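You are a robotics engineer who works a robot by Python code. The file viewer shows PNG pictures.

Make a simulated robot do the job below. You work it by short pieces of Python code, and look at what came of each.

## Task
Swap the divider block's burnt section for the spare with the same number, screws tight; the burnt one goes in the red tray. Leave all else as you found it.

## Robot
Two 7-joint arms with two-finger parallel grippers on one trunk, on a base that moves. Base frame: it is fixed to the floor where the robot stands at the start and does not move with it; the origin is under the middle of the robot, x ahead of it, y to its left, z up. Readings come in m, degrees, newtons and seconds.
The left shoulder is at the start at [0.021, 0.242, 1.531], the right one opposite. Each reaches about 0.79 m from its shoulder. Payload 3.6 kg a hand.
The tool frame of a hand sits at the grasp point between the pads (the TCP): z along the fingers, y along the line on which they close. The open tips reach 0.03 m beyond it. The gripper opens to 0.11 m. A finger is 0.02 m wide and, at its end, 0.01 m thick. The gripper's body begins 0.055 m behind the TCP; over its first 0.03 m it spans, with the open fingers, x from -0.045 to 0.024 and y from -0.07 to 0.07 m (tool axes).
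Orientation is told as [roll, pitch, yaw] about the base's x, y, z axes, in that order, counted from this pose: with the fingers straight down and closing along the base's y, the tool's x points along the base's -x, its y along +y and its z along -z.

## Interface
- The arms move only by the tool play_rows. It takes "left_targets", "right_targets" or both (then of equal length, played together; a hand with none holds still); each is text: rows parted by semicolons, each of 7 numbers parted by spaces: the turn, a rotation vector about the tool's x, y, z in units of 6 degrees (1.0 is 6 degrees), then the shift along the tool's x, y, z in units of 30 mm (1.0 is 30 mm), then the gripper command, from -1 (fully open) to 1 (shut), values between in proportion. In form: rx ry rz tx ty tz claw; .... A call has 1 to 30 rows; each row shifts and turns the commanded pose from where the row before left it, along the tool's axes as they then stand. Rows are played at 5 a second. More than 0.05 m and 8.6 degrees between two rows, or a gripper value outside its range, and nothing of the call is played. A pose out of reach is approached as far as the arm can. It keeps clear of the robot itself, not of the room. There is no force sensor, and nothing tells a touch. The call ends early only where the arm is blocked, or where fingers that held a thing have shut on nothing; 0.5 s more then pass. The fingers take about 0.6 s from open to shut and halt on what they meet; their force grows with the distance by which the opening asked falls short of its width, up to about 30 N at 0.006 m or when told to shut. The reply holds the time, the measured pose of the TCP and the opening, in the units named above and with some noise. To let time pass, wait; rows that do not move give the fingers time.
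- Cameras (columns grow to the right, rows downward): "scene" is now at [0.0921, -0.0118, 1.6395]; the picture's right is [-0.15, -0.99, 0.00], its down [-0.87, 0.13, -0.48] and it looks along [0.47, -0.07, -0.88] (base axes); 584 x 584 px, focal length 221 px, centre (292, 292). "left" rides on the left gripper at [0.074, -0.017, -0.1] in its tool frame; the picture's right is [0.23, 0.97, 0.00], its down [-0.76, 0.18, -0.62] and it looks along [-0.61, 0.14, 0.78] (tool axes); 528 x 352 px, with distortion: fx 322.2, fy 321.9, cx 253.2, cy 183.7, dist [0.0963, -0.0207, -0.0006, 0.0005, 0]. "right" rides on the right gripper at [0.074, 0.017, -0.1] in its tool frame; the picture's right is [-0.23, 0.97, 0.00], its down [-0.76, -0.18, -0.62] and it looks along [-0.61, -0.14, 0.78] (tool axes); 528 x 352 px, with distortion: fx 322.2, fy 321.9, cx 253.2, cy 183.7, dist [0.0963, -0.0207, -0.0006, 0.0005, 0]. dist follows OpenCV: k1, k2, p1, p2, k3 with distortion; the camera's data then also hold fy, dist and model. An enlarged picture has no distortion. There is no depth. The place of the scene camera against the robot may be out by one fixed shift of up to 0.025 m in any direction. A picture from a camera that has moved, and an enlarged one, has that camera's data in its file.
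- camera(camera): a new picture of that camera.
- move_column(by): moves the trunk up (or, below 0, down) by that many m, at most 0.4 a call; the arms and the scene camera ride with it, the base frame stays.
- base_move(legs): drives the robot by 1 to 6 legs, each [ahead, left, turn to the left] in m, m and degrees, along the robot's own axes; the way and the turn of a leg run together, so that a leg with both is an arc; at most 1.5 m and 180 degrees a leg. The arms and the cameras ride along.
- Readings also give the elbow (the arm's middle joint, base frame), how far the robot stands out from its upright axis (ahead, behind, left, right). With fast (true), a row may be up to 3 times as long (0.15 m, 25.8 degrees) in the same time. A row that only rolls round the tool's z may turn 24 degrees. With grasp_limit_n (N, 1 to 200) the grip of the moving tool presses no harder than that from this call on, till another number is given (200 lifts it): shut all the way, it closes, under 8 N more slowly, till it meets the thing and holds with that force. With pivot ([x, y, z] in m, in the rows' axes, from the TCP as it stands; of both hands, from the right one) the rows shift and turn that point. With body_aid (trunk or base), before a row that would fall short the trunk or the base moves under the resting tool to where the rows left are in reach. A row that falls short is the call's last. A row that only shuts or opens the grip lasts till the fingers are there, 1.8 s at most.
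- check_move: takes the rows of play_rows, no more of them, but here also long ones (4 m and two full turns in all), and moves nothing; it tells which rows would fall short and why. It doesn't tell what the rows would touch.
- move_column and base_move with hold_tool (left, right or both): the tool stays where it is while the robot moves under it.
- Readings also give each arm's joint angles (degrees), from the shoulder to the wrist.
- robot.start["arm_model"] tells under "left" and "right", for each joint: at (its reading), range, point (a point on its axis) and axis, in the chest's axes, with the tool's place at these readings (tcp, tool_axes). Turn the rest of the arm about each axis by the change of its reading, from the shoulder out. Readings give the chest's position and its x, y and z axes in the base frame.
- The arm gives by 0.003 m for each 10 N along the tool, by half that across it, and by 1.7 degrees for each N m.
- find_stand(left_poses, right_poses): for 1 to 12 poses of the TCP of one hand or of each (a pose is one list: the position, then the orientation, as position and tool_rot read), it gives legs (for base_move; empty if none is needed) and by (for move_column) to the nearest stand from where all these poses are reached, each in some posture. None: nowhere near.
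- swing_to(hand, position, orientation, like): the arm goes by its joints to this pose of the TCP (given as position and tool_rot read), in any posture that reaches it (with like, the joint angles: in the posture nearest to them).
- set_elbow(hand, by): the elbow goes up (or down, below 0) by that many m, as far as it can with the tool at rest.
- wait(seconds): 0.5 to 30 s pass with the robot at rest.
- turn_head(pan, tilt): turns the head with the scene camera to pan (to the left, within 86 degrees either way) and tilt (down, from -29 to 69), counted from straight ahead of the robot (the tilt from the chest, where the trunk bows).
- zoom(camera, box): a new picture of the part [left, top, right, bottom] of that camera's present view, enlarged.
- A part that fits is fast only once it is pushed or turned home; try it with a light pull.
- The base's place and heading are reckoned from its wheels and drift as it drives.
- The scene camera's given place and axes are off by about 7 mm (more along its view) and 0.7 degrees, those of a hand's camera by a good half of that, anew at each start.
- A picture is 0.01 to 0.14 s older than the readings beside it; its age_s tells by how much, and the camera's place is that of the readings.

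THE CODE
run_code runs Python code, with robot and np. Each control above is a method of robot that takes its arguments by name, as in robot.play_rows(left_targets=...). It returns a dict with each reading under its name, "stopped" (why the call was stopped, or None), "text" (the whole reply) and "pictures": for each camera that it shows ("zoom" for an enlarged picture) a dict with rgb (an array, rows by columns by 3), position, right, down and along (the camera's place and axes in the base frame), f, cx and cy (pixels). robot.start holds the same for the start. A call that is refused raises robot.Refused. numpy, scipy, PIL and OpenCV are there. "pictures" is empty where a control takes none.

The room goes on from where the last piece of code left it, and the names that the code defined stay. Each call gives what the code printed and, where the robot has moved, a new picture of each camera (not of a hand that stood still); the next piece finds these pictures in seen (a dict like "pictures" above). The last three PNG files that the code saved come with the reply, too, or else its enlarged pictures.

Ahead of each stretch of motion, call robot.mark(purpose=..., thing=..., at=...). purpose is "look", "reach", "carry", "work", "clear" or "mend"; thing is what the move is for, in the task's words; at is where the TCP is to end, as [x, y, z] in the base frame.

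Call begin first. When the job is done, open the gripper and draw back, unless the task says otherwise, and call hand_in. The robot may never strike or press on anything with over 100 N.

Request:
begin()

```text
The code runs in /workdir/runs/start0.
time_s: 0.0
left_position: [0.3403, 0.0758, 1.0672]
left_tool_rot: [0.0, 0.0, 0.0]
left_grip_width: 0.1099
left_joint angles: [9.6, 0.6, -32.2, 94.1, 50.8, -127.1, 78.1]
left_elbow: [0.0965, 0.2269, 1.2305]
right_position: [0.3607, -0.2995, 1.1486]
right_tool_rot: [0.0, 0.1, 0.0]
right_grip_width: 0.1099
right_joint angles: [10.1, -4.5, 14.4, 109.4, 98.9, 163.1, 89.4]
right_elbow: [0.1025, -0.2245, 1.2291]
trunk travel left (down, up): [-0.644, 0.119]
robot x, y, heading: [0.0, 0.0001, 0.2]
stands out: [0.406, 0.326, 0.305, 0.369]
chest position: [0.0026, -0.0004, 1.53]
chest axes: [[1.0, 0.0, -0.0036], [0.0, 1.0, 0.0001], [0.0036, -0.0001, 1.0]]
head pan, tilt: [-8.4, 61.4]
at 0 s; pictures: scene, right, left
```

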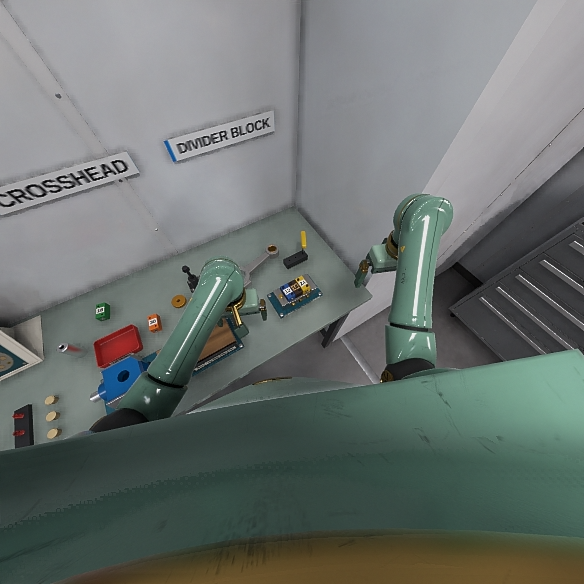

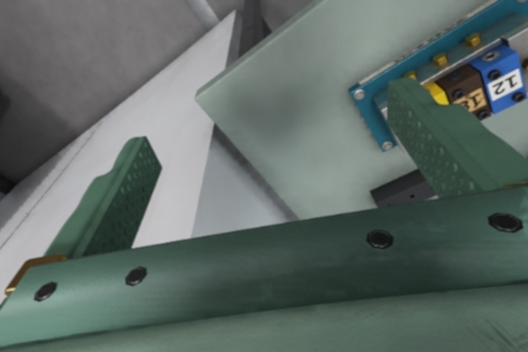

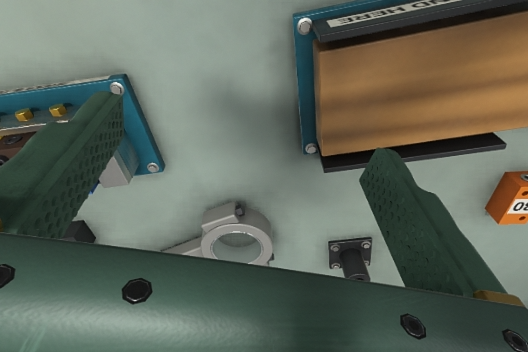

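```python
from PIL import Image
import cv2, json
def save(p,name):
    Image.fromarray(p['rgb'] if isinstance(p,dict) else p).save(name)
print(robot.start.keys())
for k,v in robot.start['pictures'].items():
    print(k,{a:b for a,b in v.items() if a!='rgb'})
print(robot.start['arm_model'])
z1=robot.zoom(camera='scene',box=[245,220,345,320])['pictures']['zoom']; save(z1,'a.png')
z2=robot.zoom(camera='scene',box=[80,280,180,380])['pictures']['zoom']; save(z2,'b.png')
z3=robot.zoom(camera='scene',box=[0,200,300,500])['pictures']['zoom']; save(z3,'c.png')
print({a:b for a,b in z1.items() if a!='rgb'}, z1['rgb'].shape)
```

```text
dict_keys(['stopped', 'text', 'time_s', 'left_position', 'left_tool_rot', 'left_grip_width', 'left_joint angles', 'left_elbow', 'right_position', 'right_tool_rot', 'right_grip_width', 'right_joint angles', 'right_elbow', 'trunk travel left (down, up)', 'robot x, y, heading', 'stands out', 'chest position', 'chest axes', 'head pan, tilt', 'pictures', 'arm_model'])
scene {'position': array([ 0.0921, -0.0118,  1.6395]), 'right': array([-0.1454, -0.9894,  0.    ]), 'down': array([-0.8686,  0.1277, -0.4788]), 'along': array([ 0.4738, -0.0696, -0.8779]), 'f': 221.0, 'cx': 292.0, 'cy': 292.0, 'age_s': 0.079}
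right {'position': array([ 0.2864, -0.2825,  1.2487]), 'right': array([ 2.270e-01,  9.739e-01, -8.000e-04]), 'down': array([ 0.762 , -0.1771,  0.6229]), 'along': array([ 0.6065, -0.1419, -0.7823]), 'f': 322.2, 'cx': 253.2, 'cy': 183.7, 'fy': 321.9, 'dist': array([ 0.0963, -0.0207, -0.0006,  0.0005,  0.    ]), 'model': 'radial', 'age_s': 0.078}
left {'position': array([0.2653, 0.0591, 1.1667]), 'right': array([-2.265e-01,  9.740e-01,  7.000e-04]), 'down': array([0.7619, 0.1767, 0.623 ]), 'along': array([ 0.6068,  0.1417, -0.7822]), 'f': 322.2, 'cx': 253.2, 'cy': 183.7, 'fy': 321.9, 'dist': array([ 0.0963, -0.0207, -0.0006,  0.0005,  0.    ]), 'model': 'radial', 'age_s': 0.084}
{'left': {'at': [9.57, 0.64, -32.17, 94.12, 50.81, -127.14, 78.08], 'range': [[-66.0, 170.0], [-23.0, 147.0], [-147.0, 147.0], [2.0, 144.0], [-164.0, 164.0], [-164.0, 164.0], [-172.0, 172.0]], 'point': [[0.0196, 0.1738, 0.0002], [0.0196, 0.2418, 0.0002], [0.0352, 0.2428, -0.092], [0.0959, 0.2297, -0.3034], [0.1782, 0.1799, -0.3129], [0.3391, 0.0758, -0.2726], [0.3393, 0.0758, -0.3276]], 'axis': [[0.0, -1.0, 0.0001], [0.986, 0.0, 0.1665], [-0.1665, -0.0111, 0.986], [-0.5234, -0.8464, -0.0979], [-0.8215, 0.5318, -0.2056], [-0.849, -0.1789, 0.4971], [-0.0036, 0.0001, 1.0]], 'slides': [False, False, False, False, False, False, False], 'tcp': [0.3398, 0.0758, -0.4626], 'tool_axes': [[-1.0, -0.0001, -0.0036], [-0.0001, 1.0, -0.0001], [0.0036, -0.0001, -1.0]]}, 'right': {'at': [10.14, -4.53, 14.37, 109.45, 98.85, 163.12, 89.44], 'range': [[-66.0, 170.0], [-23.0, 147.0], [-147.0, 147.0], [2.0, 144.0], [-164.0, 164.0], [-164.0, 164.0], [-172.0, 172.0]], 'point': [[0.0196, -0.1736, 0.0003], [0.0196, -0.2416, 0.0003], [0.036, -0.2342, -0.0916], [0.1023, -0.2242, -0.3015], [0.1942, -0.2484, -0.2837], [0.3595, -0.2992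, -0.1917], [0.3596, -0.2992, -0.2467]], 'axis': [[0.0, -1.0, 0.0001], [-0.9843, 0.0, -0.1763], [0.1757, 0.0788, -0.9813], [-0.2308, -0.9657, -0.1189], [0.8439, -0.2595, 0.4696], [0.8673, -0.008, -0.4978], [0.0027, 0.0003, -1.0]], 'slides': [False, False, False, False, False, False, False], 'tcp': [0.36, -0.2992, -0.3817], 'tool_axes': [[-1.0, -0.0005, -0.0027], [-0.0005, 1.0, 0.0003], [0.0027, 0.0003, -1.0]]}}
{'position': array([ 0.0921, -0.0118,  1.6395]), 'right': array([-0.1454, -0.9894,  0.    ]), 'down': array([-0.8686,  0.1277, -0.4788]), 'along': array([ 0.4738, -0.0696, -0.8779]), 'f': 1290.8, 'cx': 274.5, 'cy': 420.5, 'age_s': 0.079} (584, 584, 3)
at 0 s; pictures: a.png, b.png, c.png
```

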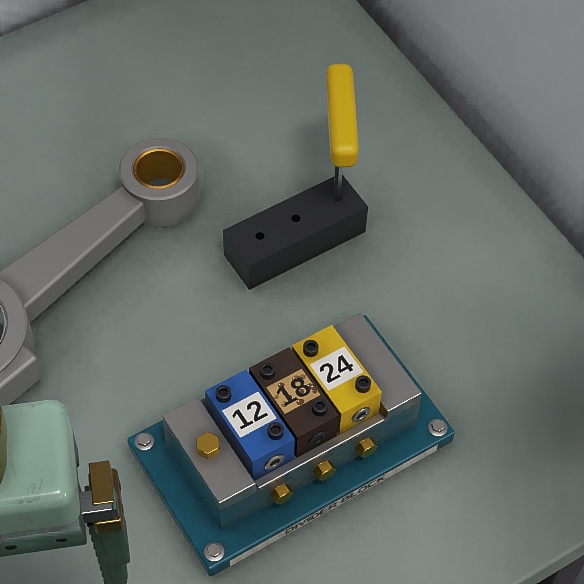

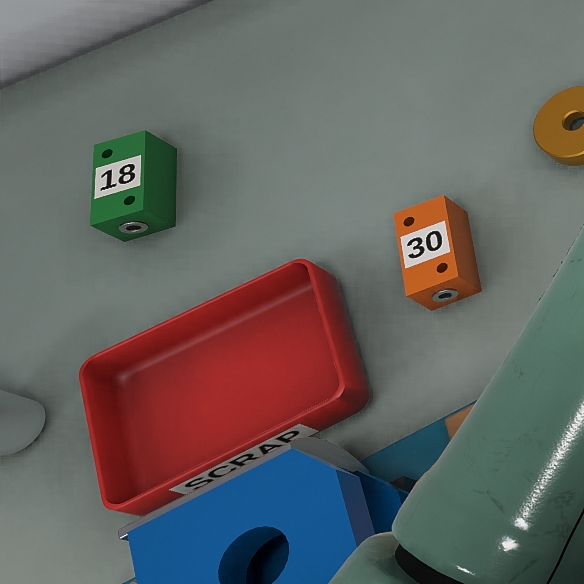

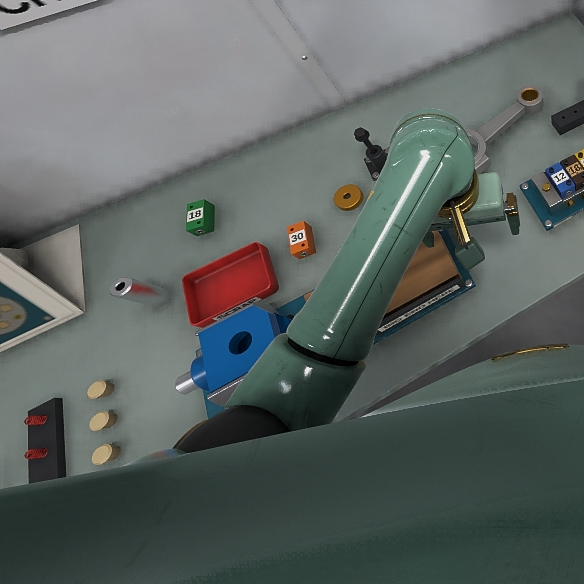

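```python
def zoom(cam,box,name=None):
    z=robot.zoom(camera=cam,box=list(box))['pictures']['zoom']
    if name: save(z,name)
    return z
zA=zoom('scene',[272,267,322,317],'a.png')
zB=zoom('right',[400,10,528,138],'b.png')
zC=zoom('scene',[275,225,325,275],'c.png')
for z in (zA,zB,zC): print({a:b for a,b in z.items() if a!='rgb'}, z['rgb'].shape)
```

```text
{'position': array([ 0.0921, -0.0118,  1.6395]), 'right': array([-0.1454, -0.9894,  0.    ]), 'down': array([-0.8686,  0.1277, -0.4788]), 'along': array([ 0.4738, -0.0696, -0.8779]), 'f': 2581.5, 'cx': 233.6, 'cy': 292.0, 'age_s': 0.079} (584, 584, 3)
{'position': array([ 0.2864, -0.2825,  1.2487]), 'right': array([ 2.270e-01,  9.739e-01, -8.000e-04]), 'down': array([ 0.762 , -0.1771,  0.6229]), 'along': array([ 0.6065, -0.1419, -0.7823]), 'f': 921.8, 'cx': -236.3, 'cy': 477.5, 'age_s': 0.078} (354, 528, 3)
{'position': array([ 0.0921, -0.0118,  1.6395]), 'right': array([-0.1454, -0.9894,  0.    ]), 'down': array([-0.8686,  0.1277, -0.4788]), 'along': array([ 0.4738, -0.0696, -0.8779]), 'f': 2581.5, 'cx': 198.6, 'cy': 782.6, 'age_s': 0.079} (584, 584, 3)
at 0 s; pictures: a.png, b.png, c.png
```

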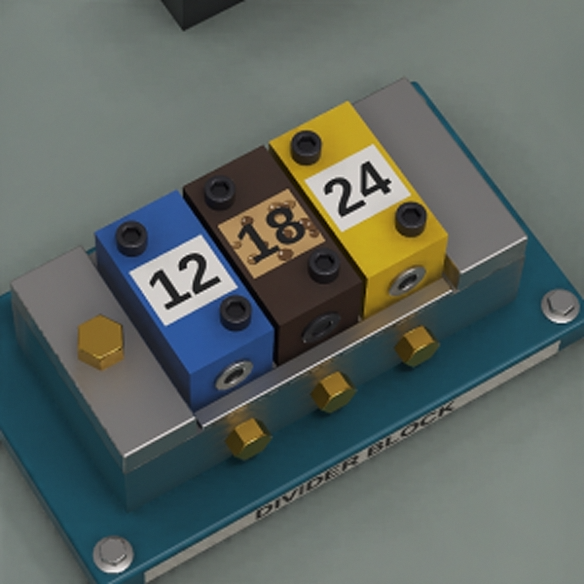

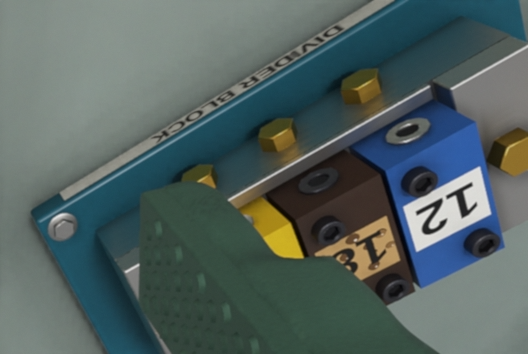

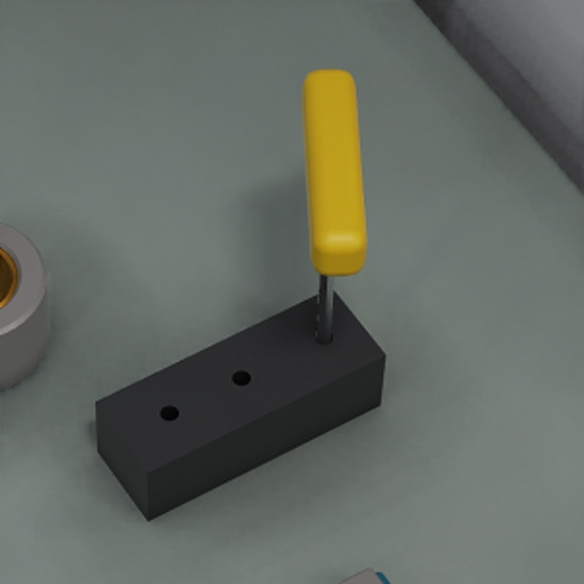

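```python
from scipy.spatial.transform import Rotation as Rot
np.set_printoptions(precision=4,suppress=True,linewidth=150)
def ray(p,u,v):
    if 'dist' in p:
        K=np.array([[p['f'],0,p['cx']],[0,p.get('fy',p['f']),p['cy']],[0,0,1]])
        x,y=cv2.undistortPoints(np.array([[[u,v]]],float),K,np.array(p['dist']))[0,0]
    else:
        x,y=(u-p['cx'])/p['f'],(v-p['cy'])/p['f']
    d=np.array(p['right'])*x+np.array(p['down'])*y+np.array(p['along'])
    return np.array(p['position']),d/np.linalg.norm(d)
def tri(*rs):
    A=np.zeros((3,3));b=np.zeros(3)
    for o,d in rs:
        M=np.eye(3)-np.outer(d,d);A+=M;b+=M@o
    x=np.linalg.solve(A,b)
    return x,[float(np.linalg.norm(np.cross(x-o,d))) for o,d in rs]
def onz(p,u,v,z):
    o,d=ray(p,u,v);return o+d*(z-o[2])/d[2]
def proj(p,X):
    d=np.array(X)-p['position'];x,y,z=d@p['right'],d@p['down'],d@p['along']
    x,y=x/z,y/z
    if 'dist' in p:
        k1,k2,p1,p2,k3=p['dist'];r=x*x+y*y;s=1+k1*r+k2*r*r+k3*r**3
        x,y=x*s+2*p1*x*y+p2*(r+2*x*x),y*s+p1*(r+2*y*y)+2*p2*x*y
    return np.array([p['cx']+p['f']*x,p['cy']+p.get('fy',p['f'])*y])
for n,a,b in [('12n',(235,312),(423,181)),('12f',(131,237),(484,243)),('18n',(323,265),(331,232)),('18f',(219,190),(398,289)),('boltRN',(562,305),(63,227))]:
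    print(n,tri(ray(zA,*a),ray(zB,*b)))
S0=robot.start['pictures']
print('boltLN',tri(ray(zA,113,552),ray(S0['left'],117,88)))
print('boltLF',tri(ray(z1,144,440),ray(S0['left'],153,167)))
zL=zoom('left',[0,60,200,260],'a.png')
zL2=zoom('left',[428,140,528,240],'b.png')
zD=zoom('scene',[82,290,126,334],'c.png')
```

```text
12n (array([ 0.4738, -0.069 ,  0.9078]), [0.005161930943815091, 0.005161930943815081])
12f (array([ 0.5072, -0.0393,  0.9061]), [0.00513781998692834, 0.005137819986928127])
18n (array([ 0.4876, -0.0996,  0.907 ]), [0.004810367969392577, 0.004810367969392465])
18f (array([ 0.5197, -0.0699,  0.9078]), [0.005074159625054087, 0.005074159625054109])
boltRN (array([ 0.4932, -0.1873,  0.8446]), [0.0053637811602837565, 0.005363781160283928])
boltLN (array([ 0.3934, -0.0209,  0.9187]), [0.004375672305633892, 0.004375672305633655])
boltLF (array([0.4814, 0.0094, 0.9009]), [0.008591308997848423, 0.008591308997848372])
at 0 s; pictures: a.png, b.png, c.png
```

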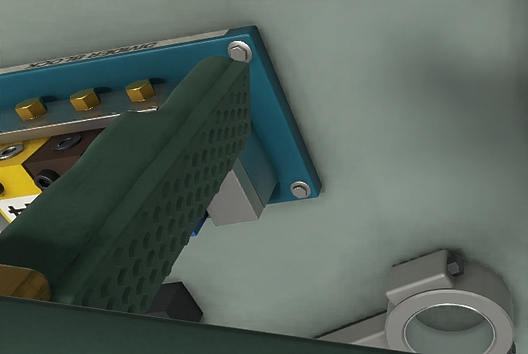

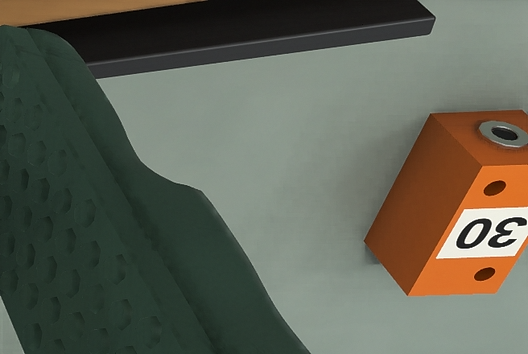

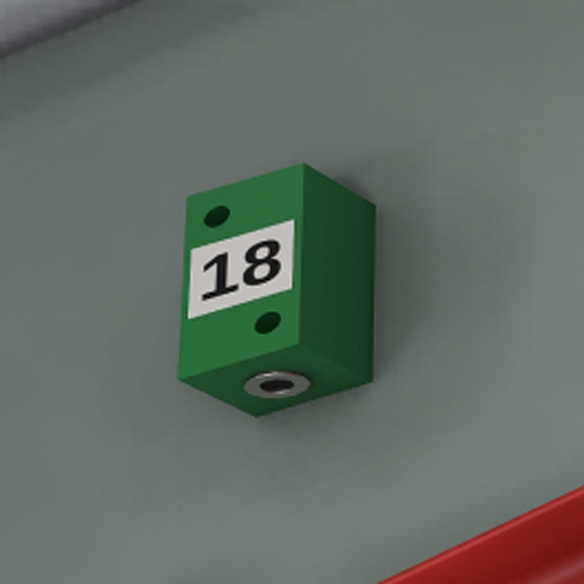

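```python
zL3=zoom('left',[0,70,130,157],'a.png')
zE=zoom('scene',[255,255,335,335],'b.png')
zF=zoom('scene',[132,300,176,344],'c.png')
for n,a,b in [('p18',(86,99),(277,134)),('p12',(139,90),(360,86)),('port',(65,144),(320,181))]:
    print(n,tri(ray(zL,*a),ray(zB,*b)))
```

```text
p18 (array([ 0.4503, -0.1138,  0.8835]), [0.002175926489583811, 0.0021759264895836756])
p12 (array([ 0.4383, -0.0853,  0.8837]), [0.0020560676298255905, 0.0020560676298256387])
port (array([ 0.4589, -0.1101,  0.9138]), [0.0025003283395848416, 0.0025003283395850073])
at 0 s; pictures: a.png, b.png, c.png
```

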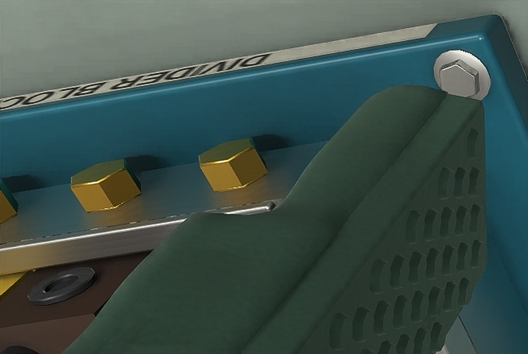

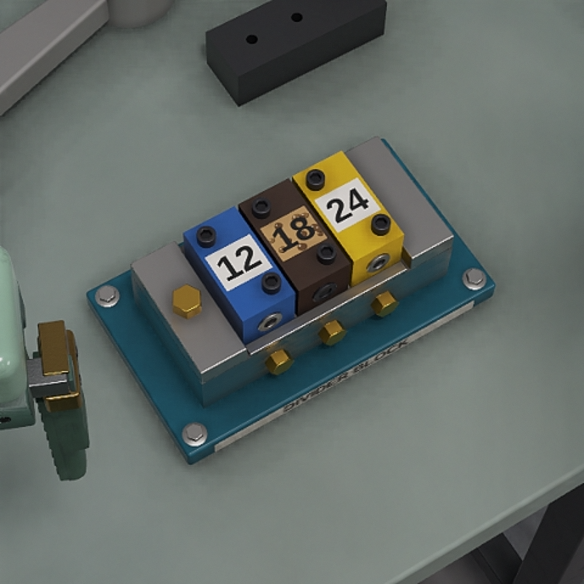

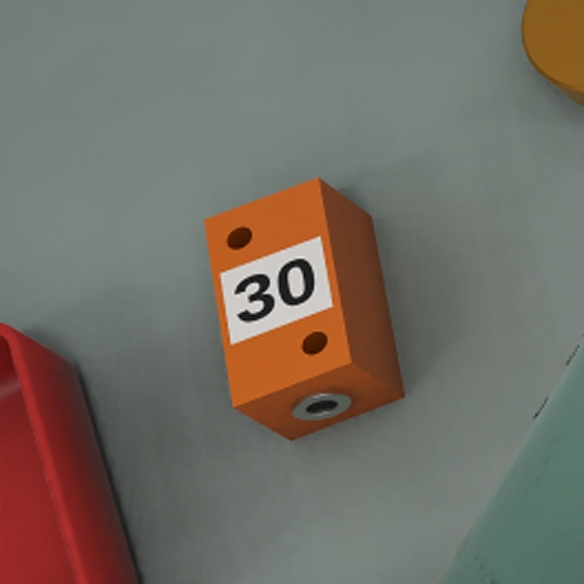

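```python
from scipy.optimize import least_squares
def corr(p,c):
    # c: 6 params in the camera's own axes (shift m, rotvec rad)
    R=np.array([p['right'],p['down'],p['along']]).T
    U,_,Vt=np.linalg.svd(R);R=U@Vt
    R2=R@Rot.from_rotvec(c[3:6]).as_matrix()
    q=dict(p);q['position']=np.array(p['position'])+R@c[:3];q['right'],q['down'],q['along']=R2.T
    return q
obs0={'12n':[('s',zA,235,312),('r',zB,423,181)],'12f':[('s',zA,131,237),('r',zB,484,243)],
'18n':[('s',zA,323,265),('r',zB,331,232),('l',zL,45,181)],'18f':[('s',zA,219,190),('r',zB,398,289)],
'bRN':[('s',zA,562,305),('r',zB,63,227)],'bLN':[('s',zA,113,552),('l',zL3,460,77)],'bLF':[('s',zE,106,296),('l',zL,301,190)],
'port18':[('s',zA,321,327),('r',zB,320,181),('l',zL3,62,285)],'port12':[('s',zA,235,376),('r',zB,408,131)],
'p18':[('s',zA,334,394),('r',zB,277,134),('l',zL3,105,185)],'p12':[('s',zA,248,440),('r',zB,360,86),('l',zL3,232,164)],
'30n':[('s',zF,314,343),('l',zL2,495,188)],'30f':[('s',zF,239,237),('l',zL2,485,274)],'30c':[('s',zF,320,179),('l',zL2,408,295)],'30b':[('s',zF,405,397),('l',zL2,431,113)]}
names=list(obs0)
def res(x):
    C={'s':x[0:6],'l':x[6:12],'r':x[12:18]};r=[]
    for i,n in enumerate(names):
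        X=x[18+3*i:21+3*i]
        for c,p,u,v in obs0[n]:
            r+=list((proj(corr(p,C[c]),X)-[u,v])/2.0)
    r+=list(x[0:3]/0.014)+list(x[3:6]/0.01)+list(x[6:9]/0.003)+list(x[9:12]/0.005)+list(x[12:15]/0.003)+list(x[15:18]/0.005)
    return np.array(r)
x0=np.concatenate([np.zeros(18)]+[tri(*[ray(p,u,v) for c,p,u,v in obs0[n]])[0] for n in names])
s=least_squares(res,x0);print(s.cost,s.x[:18].reshape(3,6))
for i,n in enumerate(names):print(n,s.x[18+3*i:21+3*i])
CS=s.x[:6]
sc=corr(S0['scene'],CS)
for n,u,v,z in [('cornerNR',372,297,.85),('cornerFR',295,207,.85),('edge',190,408,.85),('back',45,313,.85),('green',101,311,.89),('tray',118,346,.87),('key',303,239,.97),('holder',295,258,.88),('blue',122,378,.96)]:
    print(n,onz(sc,u,v,z))
```

```text
3.896132020032285 [[ 0.011   0.0045  0.0193 -0.0011  0.0061  0.0019]
 [ 0.0013 -0.0014  0.0003  0.0012  0.0017  0.0003]
 [-0.0003  0.0021 -0.0009 -0.0016  0.0004  0.0015]]
12n [ 0.4602 -0.0823  0.9288]
12f [ 0.4914 -0.0545  0.9277]
18n [ 0.4725 -0.1116  0.9291]
18f [ 0.5027 -0.0837  0.9301]
bRN [ 0.4771 -0.1941  0.8715]
bLN [ 0.414  -0.0368  0.866 ]
bLF [ 0.4978 -0.0004  0.8673]
port18 [ 0.4606 -0.1091  0.9109]
port12 [ 0.448  -0.0805  0.9109]
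p18 [ 0.4516 -0.1131  0.8817]
p12 [ 0.4398 -0.0838  0.881 ]
30n [0.4298 0.4057 0.8813]
30f [0.4637 0.43   0.881 ]
30c [0.4778 0.4106 0.8815]
30b [0.4226 0.3951 0.854 ]
cornerNR [ 0.4411 -0.3971  0.85  ]
cornerFR [ 0.9875 -0.1774  0.85  ]
edge [0.1537 0.2822 0.85  ]
back [0.5577 0.8406 0.85  ]
green [0.5124 0.6015 0.89  ]
tray [0.3795 0.5285 0.87  ]
key [ 0.6688 -0.1562  0.97  ]
holder [ 0.6509 -0.1236  0.88  ]
blue [0.2498 0.4314 0.96  ]
at 0 s; pictures: none, as the robot has not moved
```

```python
cC=corr(zC,CS);cD=corr(zD,CS);cA=corr(zA,CS)
print('green',[onz(cD,u,v,0.883) for u,v in [(187,197),(303,163),(299,343),(178,379)]],onz(cD,373,381,0.85))
print('holder',[onz(cC,u,v,0.88) for u,v in [(96,402),(148,472),(385,354),(170,413),(242,378),(325,338)]],onz(cC,149,520,0.85))
for z in (0.95,0.97,0.99): print('handle',onz(cC,329,74,z),onz(cC,339,243,z))
def fs(**k):
    try:
        r=robot.find_stand(**k);print(r['text'])
    except robot.Refused as e: print('ref',e)
key=[0.665,-0.15,0.98,0,0,-5];keyup=[0.665,-0.15,1.06,0,0,-5]
blkR=[[0.49,-0.1,1.05,0,0,y] for y in (0,120,-120)]
blkL=[[0.49,-0.1,0.93,0,0,-67],[0.49,-0.1,1.03,0,0,-67]]
holdL=[[0.645,-0.11,0.91,0,0,-67],[0.645,-0.11,1.0,0,0,-67]]
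gL=[[0.515,0.605,0.89,0,0,-67],[0.38,0.53,0.89,0,0,-67],[0.515,0.605,1.0,0,0,-67]]
fs(right_poses=[key,keyup]+blkR)
fs(right_poses=[key,keyup]+blkR,left_poses=blkL)
fs(right_poses=[key,keyup]+blkR,left_poses=blkL+holdL)
fs(right_poses=[key,keyup]+blkR,left_poses=blkL+gL)
fs(right_poses=[key,keyup]+blkR,left_poses=blkL+holdL+gL)
fs(right_poses=[key,keyup]+blkR+[[0.645,-0.11,0.91,0,0,23]],left_poses=blkL+gL)
```

```text
green [array([0.5448, 0.6315, 0.883 ]), array([0.551 , 0.6025, 0.883 ]), array([0.4948, 0.5902, 0.883 ]), array([0.4887, 0.6195, 0.883 ])] [0.4976 0.5944 0.85  ]
holder [array([ 0.6509, -0.0742,  0.88  ]), array([ 0.6182, -0.0881,  0.88  ]), array([ 0.6568, -0.1796,  0.88  ]), array([ 0.6423, -0.0994,  0.88  ]), array([ 0.6538, -0.1271,  0.88  ]), array([ 0.6671, -0.1595,  0.88  ])] [ 0.6185 -0.0882  0.85  ]
handle [ 0.7264 -0.168   0.95  ] [ 0.6516 -0.1582  0.95  ]
handle [ 0.7076 -0.1637  0.97  ] [ 0.635  -0.1541  0.97  ]
handle [ 0.6888 -0.1594  0.99  ] [ 0.6184 -0.1501  0.99  ]
legs: [[0.15, 0.0, 0.0]]
by: -0.3
legs: [[0.15, 0.0, 0.0]]
by: -0.3
legs: [[0.15, -0.15, 0.0]]
by: -0.4
legs: [[0.15, 0.0, 0.0]]
by: -0.3
legs: [[0.15, -0.075, 0.0]]
by: -0.3
legs: [[0.15, 0.0, 0.0]]
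by: -0.3
at 0 s; pictures: scene
```

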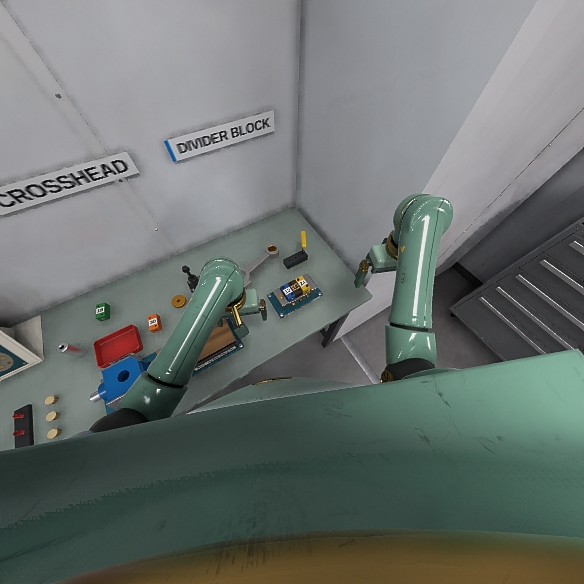

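```python
zG=zoom('scene',[170,280,390,440],'a.png')
zH=zoom('right',[0,0,400,260],'b.png')
zI=zoom('scene',[120,230,290,400],'c.png')
# probe the trunk's bow: far poses at several heights
for z in (1.3,1.1,0.9,0.7):
  for x in (0.6,0.64,0.7,0.8):
    r=robot.find_stand(right_poses=[[x,-0.242,z,0,0,0]]);print(z,x,r['text'].replace('\n',' '))
```

```text
1.3 0.6 legs: [[0.15, -0.075, 0.0]] by: 0.0
1.3 0.64 legs: [[0.15, -0.075, 0.0]] by: 0.0
1.3 0.7 legs: [[0.15, -0.075, 0.0], [0.0, 0.0, 15.0]] by: 0.0
1.3 0.8 legs: [[0.15, -0.075, 0.0], [0.0, 0.0, 60.0]] by: 0.0
1.1 0.6 legs: [[0.15, -0.075, 0.0]] by: -0.1
1.1 0.64 legs: [[0.15, -0.075, 0.0]] by: -0.2
1.1 0.7 legs: [[0.15, -0.075, 0.0], [0.0, 0.0, 15.0]] by: -0.1
1.1 0.8 legs: [[0.225, -0.075, 0.0], [0.0, 0.0, 15.0]] by: -0.3
0.9 0.6 legs: [] by: -0.5
0.9 0.64 legs: [[0.075, 0.0, 0.0]] by: -0.4
0.9 0.7 legs: [[0.075, 0.0, 0.0], [0.0, 0.0, 15.0]] by: -0.4
0.9 0.8 legs: [[0.225, -0.075, 0.0], [0.0, 0.0, 15.0]] by: -0.3
0.7 0.6 legs: [] by: -0.5
0.7 0.64 legs: [] by: -0.6
0.7 0.7 legs: [[0.15, -0.15, 0.0], [0.0, 0.0, 15.0]] by: -0.4
0.7 0.8 legs: [[0.075, -0.3, 0.0], [0.0, 0.0, 30.0]] by: -0.6
at 0 s; pictures: scene, a.png, b.png, c.png
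```

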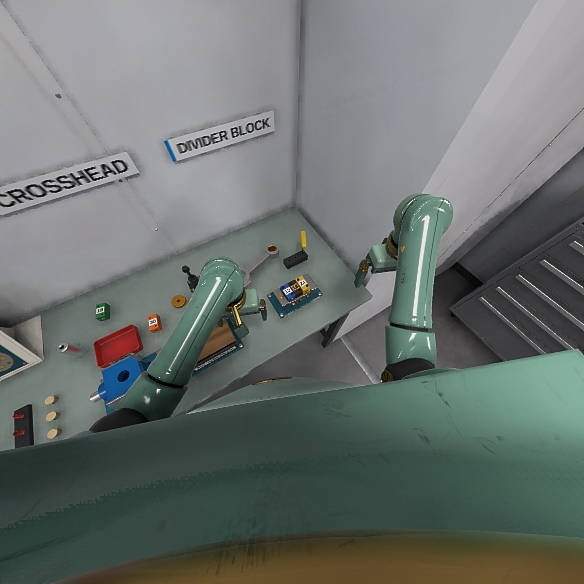

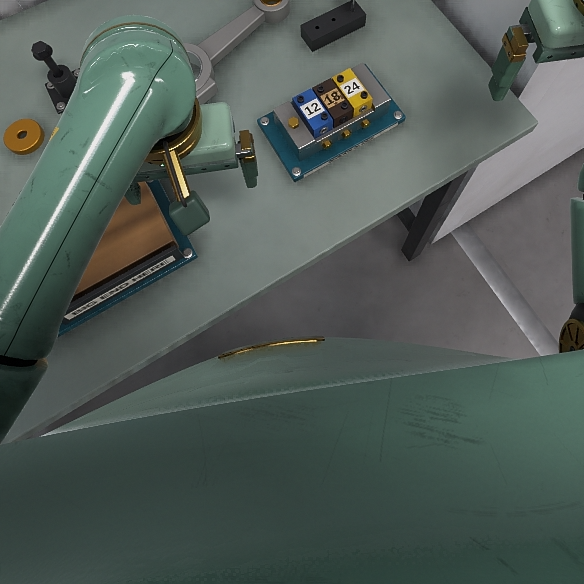

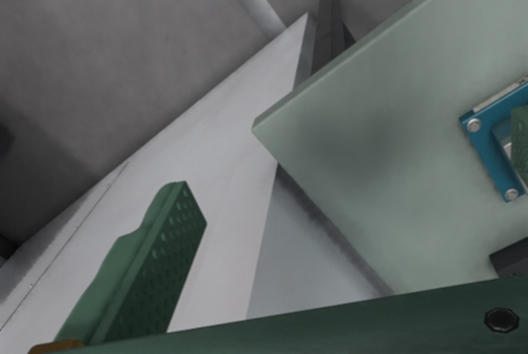

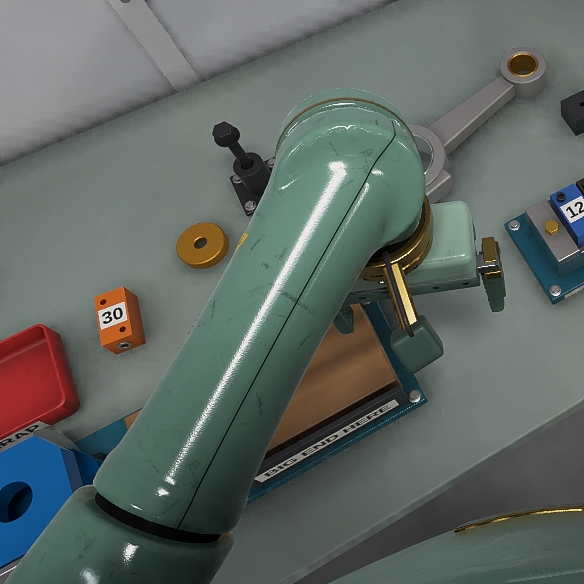

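```python
def show(r):
    for k in ['stopped','time_s','left_position','left_tool_rot','left_grip_width','left_joint angles','left_elbow','right_position','right_tool_rot','right_grip_width','right_joint angles','right_elbow','robot x, y, heading','chest position','chest axes']:
        if k in r: print(k,r[k])
robot.mark(purpose='reach',thing='divider block and its key',at=[0.36,-0.30,1.149])
r=robot.base_move(legs=[[0.15,-0.075,0]],hold_tool='right');print(r['text']);ST=r
```

```text
time_s: 1.0
left_position: [0.3459, 0.0735, 1.0661]
left_tool_rot: [0.0, 0.0, 0.0]
left_grip_width: 0.1099
left_joint angles: [9.6, 0.6, -32.2, 94.0, 50.8, -127.0, 78.0]
left_elbow: [0.1028, 0.2267, 1.2242]
right_position: [0.3591, -0.2989, 1.1469]
right_tool_rot: [0.0, 0.0, 0.0]
right_grip_width: 0.1099
right_joint angles: [9.1, -4.8, 14.1, 110.8, 97.9, 164.1, 88.7]
right_elbow: [0.1052, -0.2233, 1.2249]
trunk travel left (down, up): [-0.644, 0.119]
robot x, y, heading: [0.0056, -0.0024, -0.2]
stands out: [0.4, 0.327, 0.306, 0.366]
chest position: [0.0064, -0.0013, 1.5303]
chest axes: [[1.0, -0.0001, -0.0029], [0.0001, 1.0, -0.0004], [0.0029, 0.0004, 1.0]]
head pan, tilt: [-8.4, 61.4]
cut short: leg 1
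at 1 s; pictures: scene, left
```

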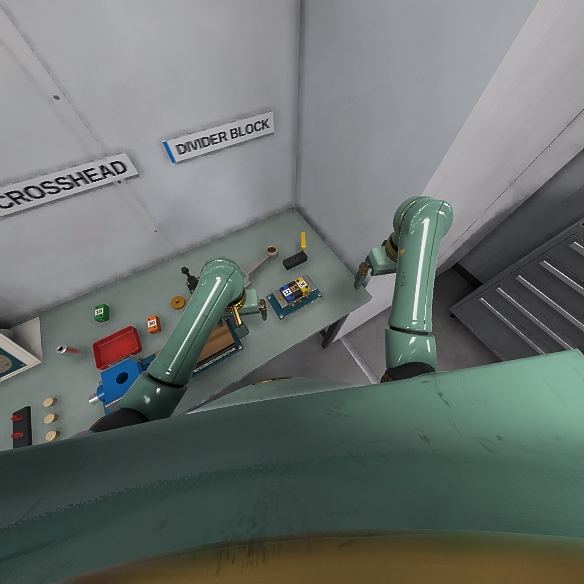

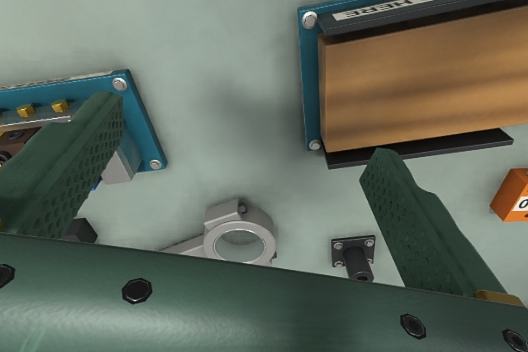

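```python
R0=np.diag([-1.,1,-1])
def RM(rpy): return Rot.from_euler('xyz',rpy,degrees=True).as_matrix()@R0
def RPY(R): return Rot.from_matrix(R@R0.T).as_euler('xyz',degrees=True)
def Rz(a): return Rot.from_euler('z',a,degrees=True).as_matrix()
def pose(h,r=None):
    r=r or ST
    return np.array(r[h+'_position'],float),RM(r[h+'_tool_rot'])
AM=robot.start['arm_model']
def fk(h,q):
    m=AM[h];R=np.eye(3);t=np.zeros(3);pts=[]
    for i in range(7):
        p=np.array(m['point'][i]);a=np.array(m['axis'][i]);a=a/np.linalg.norm(a)
        pts.append(R@p+t)
        Ri=Rot.from_rotvec(a*np.radians(q[i]-m['at'][i])).as_matrix()
        t=R@(p-Ri@p)+t;R=R@Ri
    return R@np.array(m['tcp'])+t,R@np.array(m['tool_axes']).T,np.array(pts)
def ik(h,P,R,q0,chest,ez=None):
    lo,hi=np.array(AM[h]['range']).T;q0=np.clip(q0,lo+.01,hi-.01)
    def f(q):
        p,Rr,pts=fk(h,q)
        e=list((p+chest-P)*1000)+list(Rot.from_matrix(Rr@R.T).as_rotvec()*300)+list((q-q0)*0.003)
        if ez is not None:e.append((pts[3][2]+chest[2]-ez)*30)
        return e
    s=least_squares(f,q0,bounds=(lo,hi));p,Rr,pts=fk(h,s.x)
    return s.x.round(1),round(float(np.linalg.norm(s.fun[:6])),1),(pts[3]+chest).round(3)
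print(fk('right',ST['right_joint angles'])[0]+ST['chest position'])
for cz in (1.27,1.23):
  ch=np.array([0.152,-0.075,cz]);print('chest z',cz)
  for n,P,y in [('key',[.665,-.155,.97],-5),('keyup',[.665,-.155,1.06],-5),('blk',[.49,-.1,1.02],0),('blkup',[.49,-.1,1.08],0)]:
    for ez in (1.0,1.15,1.22): print('R',n,ez,*ik('right',np.array(P),RM([0,0,y]),np.array([50,30,30,70,90,130,90.]),ch,ez))
  for n,P,y in [('blk',[.49,-.1,.95],-67),('hold',[.654,-.127,.92],-67),('green',[.52,.61,.9],-78),('tray',[.38,.53,.9],-67),('obs',[.49,0,1.067],0)]:
    for ez in (1.0,1.15): print('L',n,ez,*ik('left',np.array(P),RM([0,0,y]),np.array([50,30,-30,70,50,-127,78.]),ch,ez))
```

```text
[ 0.3608 -0.2982  1.1486]
chest z 1.27
R key 1.0 [ 44.  -13.  -12.7  67.8 118.3 149.6 141.6] 0.1 [ 0.402 -0.24   1.073]
R key 1.15 [ 52.5   3.5 -41.7  67.8 164.  136.7 171.7] 0.0 [ 0.433 -0.316  1.097]
R key 1.22 [ 52.5   3.5 -41.7  67.8 164.  136.7 171.7] 0.1 [ 0.433 -0.316  1.097]
R keyup 1.0 [ 60.    3.2 -39.1  72.2 145.8 164.  152. ] 0.1 [ 0.454 -0.316  1.134]
R keyup 1.15 [ 63.2   6.5 -46.   72.1 164.  152.9 166. ] 0.0 [ 0.46  -0.331  1.147]
R keyup 1.22 [ 63.2   6.5 -46.   72.1 164.  152.9 166. ] 0.1 [ 0.46  -0.331  1.147]
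R blk 1.0 [ 43.7   9.7 -52.9 107.5 153.3 164.  172. ] 38.5 [ 0.399 -0.346  1.057]
R blk 1.15 [ 43.7   9.7 -52.9 107.4 153.3 164.  172. ] 38.5 [ 0.4   -0.346  1.057]
R blk 1.22 [ 43.7   9.7 -52.9 107.4 153.3 164.  172. ] 38.5 [ 0.4   -0.346  1.057]
R blkup 1.0 [ 53.5  10.9 -52.8 105.5 164.  164.  172. ] 66.6 [ 0.432 -0.353  1.099]
R blkup 1.15 [ 53.5  10.9 -52.8 105.5 164.  164.  172. ] 66.6 [ 0.432 -0.353  1.1  ]
R blkup 1.22 [ 53.5  10.9 -52.8 105.5 164.  164.  172. ] 66.6 [ 0.432 -0.353  1.1  ]
L blk 1.0 [  35.4   -1.4  -54.7   98.8  105.9 -164.    72.8] 0.0 [0.366 0.136 1.026]
L blk 1.15 [  67.3    9.2  -89.5   98.7  102.8 -109.9   57.9] 0.0 [0.46  0.188 1.15 ]
L hold 1.0 [  53.   -23.   -26.9   37.6   46.6 -114.4    5.2] 0.3 [0.412 0.033 1.121]
L hold 1.15 [  63.8  -13.6  -67.6   37.3   84.8 -103.5   12.6] 0.0 [0.443 0.067 1.149]
L green 1.0 [  42.7   41.    34.7   33.3   35.6 -108.8  -94.7] 0.3 [0.341 0.384 1.121]
L green 1.15 [ 40.1  56.6 -21.3  33.   86.7 -97.5 -85.1] 0.0 [0.309 0.421 1.15 ]
L tray 1.0 [ 125.3  107.8 -147.    93.1  100.6  -80.4  -51.2] 0.6 [0.12  0.469 1.204]
L tray 1.15 [ 124.9  107.4 -147.    93.   100.8  -79.9  -51.3] 0.2 [0.121 0.469 1.205]
L obs 1.0 [  59.3   20.9  -59.5  118.   145.2 -164.   158.8] 0.1 [0.437 0.255 1.13 ]
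L obs 1.15 [  63.8   23.1  -64.4  118.   135.5 -149.3  147.4] 0.0 [0.444 0.265 1.151]
chest z 1.23
R key 1.0 [ 49.2  -6.7 -22.5  70.5 120.1 164.  137.5] 0.1 [ 0.423 -0.269  1.049]
R key 1.15 [ 56.9   5.1 -43.7  70.5 164.  144.2 169.4] 0.1 [ 0.445 -0.324  1.077]
R key 1.22 [ 56.9   5.1 -43.7  70.5 164.  144.2 169.4] 0.1 [ 0.445 -0.324  1.077]
R keyup 1.0 [ 67.6   6.4 -45.6  72.2 157.2 164.  157.4] 0.1 [ 0.468 -0.331  1.13 ]
R keyup 1.15 [ 68.7   7.4 -47.9  72.1 164.  159.4 162.8] 0.0 [ 0.47  -0.335  1.135]
R keyup 1.22 [ 68.7   7.3 -47.9  72.1 164.  159.4 162.7] 0.1 [ 0.47  -0.335  1.135]
R blk 1.0 [ 50.   10.6 -52.7 106.4 160.5 164.  172. ] 57.9 [ 0.421 -0.351  1.044]
R blk 1.15 [ 50.1  10.6 -52.7 106.4 160.6 164.  172. ] 57.9 [ 0.421 -0.351  1.044]
R blk 1.22 [ 50.1  10.6 -52.7 106.4 160.6 164.  172. ] 57.9 [ 0.422 -0.351  1.044]
R blkup 1.0 [ 56.4   9.8 -51.7 105.1 164.  164.  172. ] 85.4 [ 0.441 -0.347  1.073]
R blkup 1.15 [ 56.5   9.7 -51.7 105.1 164.  164.  172. ] 85.4 [ 0.441 -0.347  1.073]
R blkup 1.22 [ 56.5   9.7 -51.7 105.1 164.  164.  172. ] 85.4 [ 0.441 -0.347  1.073]
L blk 1.0 [  45.7    1.7  -60.2  101.5  120.  -164.    83.2] 0.0 [0.405 0.151 1.022]
L blk 1.15 [  75.2    9.4  -91.1  101.5  109.9 -108.9   60.3] 0.0 [0.474 0.189 1.15 ]
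L hold 1.0 [  53.5  -23.   -25.6   44.6   52.5 -125.9   12. ] 0.1 [0.414 0.033 1.084]
L hold 1.15 [  74.    -9.3  -85.4   44.5  105.  -100.9   18.2] 0.0 [0.464 0.088 1.149]
L green 1.0 [  42.1   40.7   35.1   42.2   42.2 -121.2  -88. ] 0.1 [0.34  0.383 1.079]
L green 1.15 [ 47.8  67.2 -49.6  42.1 107.9 -94.8 -79.1] 0.0 [0.289 0.446 1.149]
L tray 1.0 [ 169.4  141.  -136.4   97.    98.5 -147.8  -36.6] 0.0 [0.15  0.379 1.   ]
L tray 1.15 [ 128.   112.5 -138.6   97.   103.3  -95.1  -46.4] 0.0 [0.105 0.462 1.15 ]
L obs 1.0 [  66.9   21.1  -59.9  117.8  153.5 -164.   162.6] 0.1 [0.453 0.256 1.126]
L obs 1.15 [  72.1   23.6  -65.5  117.8  142.4 -147.4  148.9] 0.0 [0.457 0.267 1.151]
at 1 s; pictures: none, as the robot has not moved
```

```python
def ikfree(h,P,R,q0,chest,ez=None):
    lo,hi=np.array(AM[h]['range']).T;lo=lo.copy();hi=hi.copy();lo[6]=-720;hi[6]=720;q0=np.clip(q0,lo+.01,hi-.01)
    def f(q):
        p,Rr,pts=fk(h,q)
        e=list((p+chest-P)*1000)+list(Rot.from_matrix(Rr@R.T).as_rotvec()*300)+list((q-q0)*0.003)
        if ez is not None:e.append((pts[3][2]+chest[2]-ez)*10)
        return e
    s=least_squares(f,q0,bounds=(lo,hi),max_nfev=60);p,Rr,pts=fk(h,s.x)
    return s.x.round(0),round(float(np.linalg.norm(s.fun[:6])),1),(pts[3]+chest).round(3)
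for cz in (1.40,1.35,1.30,1.25):
  ch=np.array([0.152,-0.075,cz]);print('chest z',cz)
  for n,P,y in [('key',[.665,-.155,.97],-5),('blk',[.48,-.11,1.02],0),('blkup',[.48,-.11,1.06],0)]:
    for br,q0 in (('+',[40,0,0,90,110,150,120.]),('-',[50,10,-70,90,100,-130,70.])):
      for ez in (0.9,1.3): print('R',n,br,ez,*ikfree('right',np.array(P),RM([0,0,y]),np.array(q0),ch,ez))
```

```text
chest z 1.4
R key + 0.9 [ 41. -12. -13.  48. 144. 110. 168.] 0.0 [ 0.391 -0.244  1.188]
R key + 1.3 [ 41. -23.  12.  48. 121. 106. 158.] 0.0 [ 0.382 -0.2    1.199]
R key - 0.9 [  42.   -8.  -24.   48.   46. -109.   63.] 0.1 [ 0.398 -0.263  1.19 ]
R key - 1.3 [  70.    6. -105.   48.  107.  -76.   72.] 0.0 [ 0.463 -0.32   1.286]
R blk + 0.9 [ 11.  -8. -33. 104. 108. 161. 142.] 0.0 [ 0.256 -0.259  1.104]
R blk + 1.3 [ 32.  13. -60. 104. 164. 137. 194.] 0.0 [ 0.35  -0.361  1.147]
R blk - 0.9 [  14.   -4.  -37.  104.   77. -160.  110.] 0.0 [ 0.27  -0.28   1.105]
R blk - 1.3 [  72.   18. -106.  104.   93.  -89.  117.] 0.0 [ 0.46  -0.385  1.298]
R blkup + 0.9 [ 29.   8. -51. 108. 137. 164. 167.] 0.0 [ 0.34  -0.336  1.136]
R blkup + 1.3 [ 38.  13. -61. 108. 164. 145. 193.] 0.0 [ 0.372 -0.365  1.164]
R blkup - 0.9 [  29.    8.  -51.  108.  105. -164.  136.] 0.0 [ 0.34  -0.336  1.136]
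R blkup - 1.3 [ 71.  20. -98. 108.  99. -99. 121.] 0.0 [ 0.458 -0.395  1.298]
chest z 1.35
R key + 0.9 [ 40. -12. -13.  58. 136. 125. 159.] 0.0 [ 0.39  -0.244  1.138]
R key + 1.3 [ 40. -23.   7.  58. 116. 121. 150.] 0.0 [ 0.379 -0.198  1.147]
R key - 0.9 [  42.   -7.  -23.   58.   53. -124.   72.] 0.1 [ 0.398 -0.266  1.14 ]
R key - 1.3 [  75.   10. -103.   58.  109.  -82.   79.] 0.0 [ 0.472 -0.344  1.264]
R blk + 0.9 [ 32.   9. -53. 109. 141. 164. 171.] 0.0 [ 0.352 -0.343  1.095]
R blk + 1.3 [ 39.  14. -61. 109. 164. 148. 193.] 0.0 [ 0.378 -0.365  1.119]
R blk - 0.9 [  32.    9.  -53.  109.  109. -164.  139.] 0.0 [ 0.352 -0.343  1.095]
R blk - 1.3 [  82.   18. -108.  109.  101.  -88.  120.] 0.0 [ 0.473 -0.386  1.298]
R blkup + 0.9 [ 42.  12. -59. 112. 154. 164. 181.] 0.0 [ 0.392 -0.359  1.131]
R blkup + 1.3 [ 45.  14. -61. 112. 164. 156. 190.] 0.0 [ 0.4   -0.366  1.141]
R blkup - 0.9 [  42.   12.  -59.  112.  123. -164.  150.] 0.0 [ 0.392 -0.359  1.131]
R blkup - 1.3 [  81.   20. -100.  112.  107.  -98.  124.] 0.0 [ 0.471 -0.395  1.298]
chest z 1.3
R key + 0.9 [ 42. -13. -13.  65. 126. 140. 149.] 0.0 [ 0.396 -0.242  1.095]
R key + 1.3 [ 50.   2. -40.  65. 164. 131. 173.] 0.0 [ 0.424 -0.309  1.115]
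R key - 0.9 [  43.  -11.  -16.   65.   56. -140.   78.] 0.0 [ 0.399 -0.249  1.095]
R key - 1.3 [ 76.  14. -94.  65. 109. -93.  86.] 0.0 [ 0.472 -0.361  1.224]
R blk + 0.9 [ 45.  13. -59. 113. 157. 164. 183.] 0.0 [ 0.4   -0.361  1.091]
R blk + 1.3 [ 46.  14. -61. 113. 164. 158. 190.] 0.0 [ 0.405 -0.366  1.097]
R blk - 0.9 [  45.   13.  -59.  113.  125. -164.  152.] 0.0 [ 0.4   -0.361  1.091]
R blk - 1.3 [  91.   18. -108.  113.  109.  -87.  121.] 0.0 [ 0.477 -0.386  1.298]
R blkup + 0.9 [ 51.  14. -61. 115. 164. 164. 188.] 8.7 [ 0.422 -0.365  1.118]
R blkup + 1.3 [ 51.  14. -61. 114. 164. 164. 188.] 8.7 [ 0.422 -0.365  1.118]
R blkup - 0.9 [  53.   14.  -62.  114.  136. -164.  158.] 0.0 [ 0.428 -0.367  1.127]
R blkup - 1.3 [  91.   20. -100.  114.  116.  -97.  124.] 0.0 [ 0.475 -0.395  1.298]
chest z 1.25
R key + 0.9 [ 45. -13. -12.  69. 112. 157. 135.] 0.0 [ 0.407 -0.239  1.059]
R key + 1.3 [ 55.   4. -43.  69. 164. 141. 171.] 0.0 [ 0.439 -0.32   1.087]
R key - 0.9 [  47.   -9.  -19.   69.   76. -156.   96.] 0.0 [ 0.414 -0.258  1.06 ]
R key - 1.3 [  96.   11. -120.   69.  129.  -78.   80.] 0.0 [ 0.483 -0.351  1.269]
R blk + 0.9 [ 52.  13. -60. 115. 164. 164. 188.] 15.8 [ 0.424 -0.365  1.07 ]
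R blk + 1.3 [ 52.  13. -60. 115. 164. 164. 188.] 15.8 [ 0.424 -0.365  1.07 ]
R blk - 0.9 [  55.   14.  -62.  115.  138. -164.  160.] 0.0 [ 0.433 -0.367  1.086]
R blk - 1.3 [ 101.   18. -109.  115.  118.  -85.  120.] 0.0 [ 0.474 -0.386  1.298]
R blkup + 0.9 [ 54.  13. -59. 116. 164. 164. 189.] 43.6 [ 0.43  -0.362  1.08 ]
R blkup + 1.3 [ 54.  13. -59. 116. 164. 164. 189.] 43.6 [ 0.43  -0.362  1.08 ]
R blkup - 0.9 [  63.   14.  -62.  115.  147. -164.  164.] 0.0 [ 0.453 -0.368  1.122]
R blkup - 1.3 [ 100.   20. -100.  115.  125.  -96.  123.] 0.0 [ 0.471 -0.395  1.298]
at 1 s; pictures: none, as the robot has not moved
```

```python
CLAW={'left':-1.0,'right':-1.0}
def claw(w): return float(np.clip(1-2*w/0.11,-1,1))
def rows_from(p0,Ra,seq):
    out=[];p,R=p0,Ra
    for P,Rn,c in seq:
        rv=np.degrees(Rot.from_matrix(R.T@Rn).as_rotvec())/6; t=R.T@(P-p)/0.03
        out.append(' '.join('%.5f'%v for v in list(rv)+list(t)+[c]));p,R=P,Rn
    return out
def ease(n):
    if n<=2: return np.arange(1,n+1)/n
    v=np.minimum(np.minimum(np.arange(1,n+1),np.arange(n,0,-1)),2.5);return np.cumsum(v)/v.sum()
def path(h,wps,step=0.035,astep=7.5,n=None,start=None,blend=0.03):
    # wps: list of (P,R or None,claw or None); corners are rounded
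    p,R=start or pose(h);c=CLAW[h];Ps=[p];Rs=[R];Cs=[c]
    for P,Rn,cn in wps:
        Ps.append(np.array(P,float));Rs.append(Rs[-1] if Rn is None else Rn);Cs.append(Cs[-1] if cn is None else cn)
    L=[max(np.linalg.norm(Ps[i+1]-Ps[i])/step,np.degrees(Rot.from_matrix(Rs[i].T@Rs[i+1]).magnitude())/astep,1e-6) for i in range(len(wps))]
    S=np.concatenate([[0],np.cumsum(L)])
    if n is None:
        n=1
        while np.diff(np.concatenate([[0],ease(n)])).max()*S[-1]>1.0: n+=1
    def at(s):
        i=min(np.searchsorted(S,s,side='right')-1,len(L)-1);i=max(i,0);u=(s-S[i])/L[i]
        return Ps[i]+(Ps[i+1]-Ps[i])*u,Rs[i]@Rot.from_rotvec(Rot.from_matrix(Rs[i].T@Rs[i+1]).as_rotvec()*u).as_matrix(),Cs[i]+(Cs[i+1]-Cs[i])*u
    seq=[]
    for e in ease(n):
        s=e*S[-1];P,Rn,cn=at(s);w=min(blend/step,s,S[-1]-s)
        if w>1e-6 and len(wps)>1: P=np.mean([at(s+k*w)[0] for k in np.linspace(-1,1,7)],0)
        seq.append((P,Rn,cn))
    return seq
def play(left=None,right=None,check=False,quiet=False,**kw):
    global ST
    a={}
    for h,s in (('left',left),('right',right)):
        if s is not None: a[h+'_targets']='; '.join(s if isinstance(s[0],str) else rows_from(*pose(h),s))
    if check:
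        r=robot.check_move(**a);print(r['text']);return r
    r=robot.play_rows(**a,**kw);ST=r
    for h in ('left','right'):
        if h+'_targets' in a:
            CLAW[h]=float(a[h+'_targets'].split()[-1])
            if not quiet: print(h,r[h+'_position'],r[h+'_tool_rot'],'w',r[h+'_grip_width'],'q',r[h+'_joint angles'],'elbow',r[h+'_elbow'])
    ex=[l for l in r['text'].split('\n') if not any(l.startswith(k) for k in ('time_s','left_','right_','trunk travel','robot x','stands out','chest ','head pan'))]
    if r['stopped'] or ex: print('NOTE',r['stopped'],ex)
    return r
def Robs(yaw,beta): return Rz(yaw)@Rot.from_euler('y',-beta,degrees=True).as_matrix()@R0
ch=np.array([0.152,-0.075,1.37])
sl=path('left',[([0.325,0.19,1.04],Robs(-84,25),None)])
sr=path('right',[([0.385,-0.06,1.12],RM([0,0,0]),None)],n=len(sl))
print(len(sl));play(left=sl,right=sr,check=True)
```

```text
14
every row is in reach
at 1 s; pictures: scene
```

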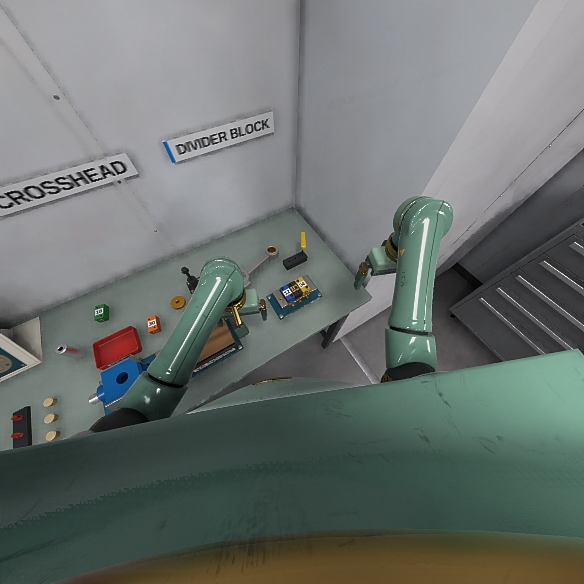

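```python
robot.mark(purpose='reach',thing='hex key',at=[0.385,-0.06,1.12])
r=play(left=sl,right=sr)
print(r['pictures'].keys())
```

```text
left [0.3295, 0.1668, 1.0443] [-2.8, -21.1, -68.2] w 0.1099 q [6.4, 33.9, -37.4, 102.4, 68.0, -82.5, -10.1] elbow [0.0775, 0.3952, 1.266]
right [0.3822, -0.1201, 1.1268] [0.0, 0.1, 0.0] w 0.1099 q [11.9, -6.1, -17.1, 99.6, 117.6, 147.7, 137.1] elbow [0.1141, -0.2029, 1.2341]
NOTE None ["right hand out of reach, approached as far as the arm can: row 11 (row 11: the arm would meet the robot's body; short by 0.019 m and 0.0 degrees)", "left joints allow a turn about the tool's z of: [170.0, -200.0]", "right joints allow a turn about the tool's z of: [0.0, -350.0]"]
dict_keys([])
at 4 s; pictures: scene, right, left
```

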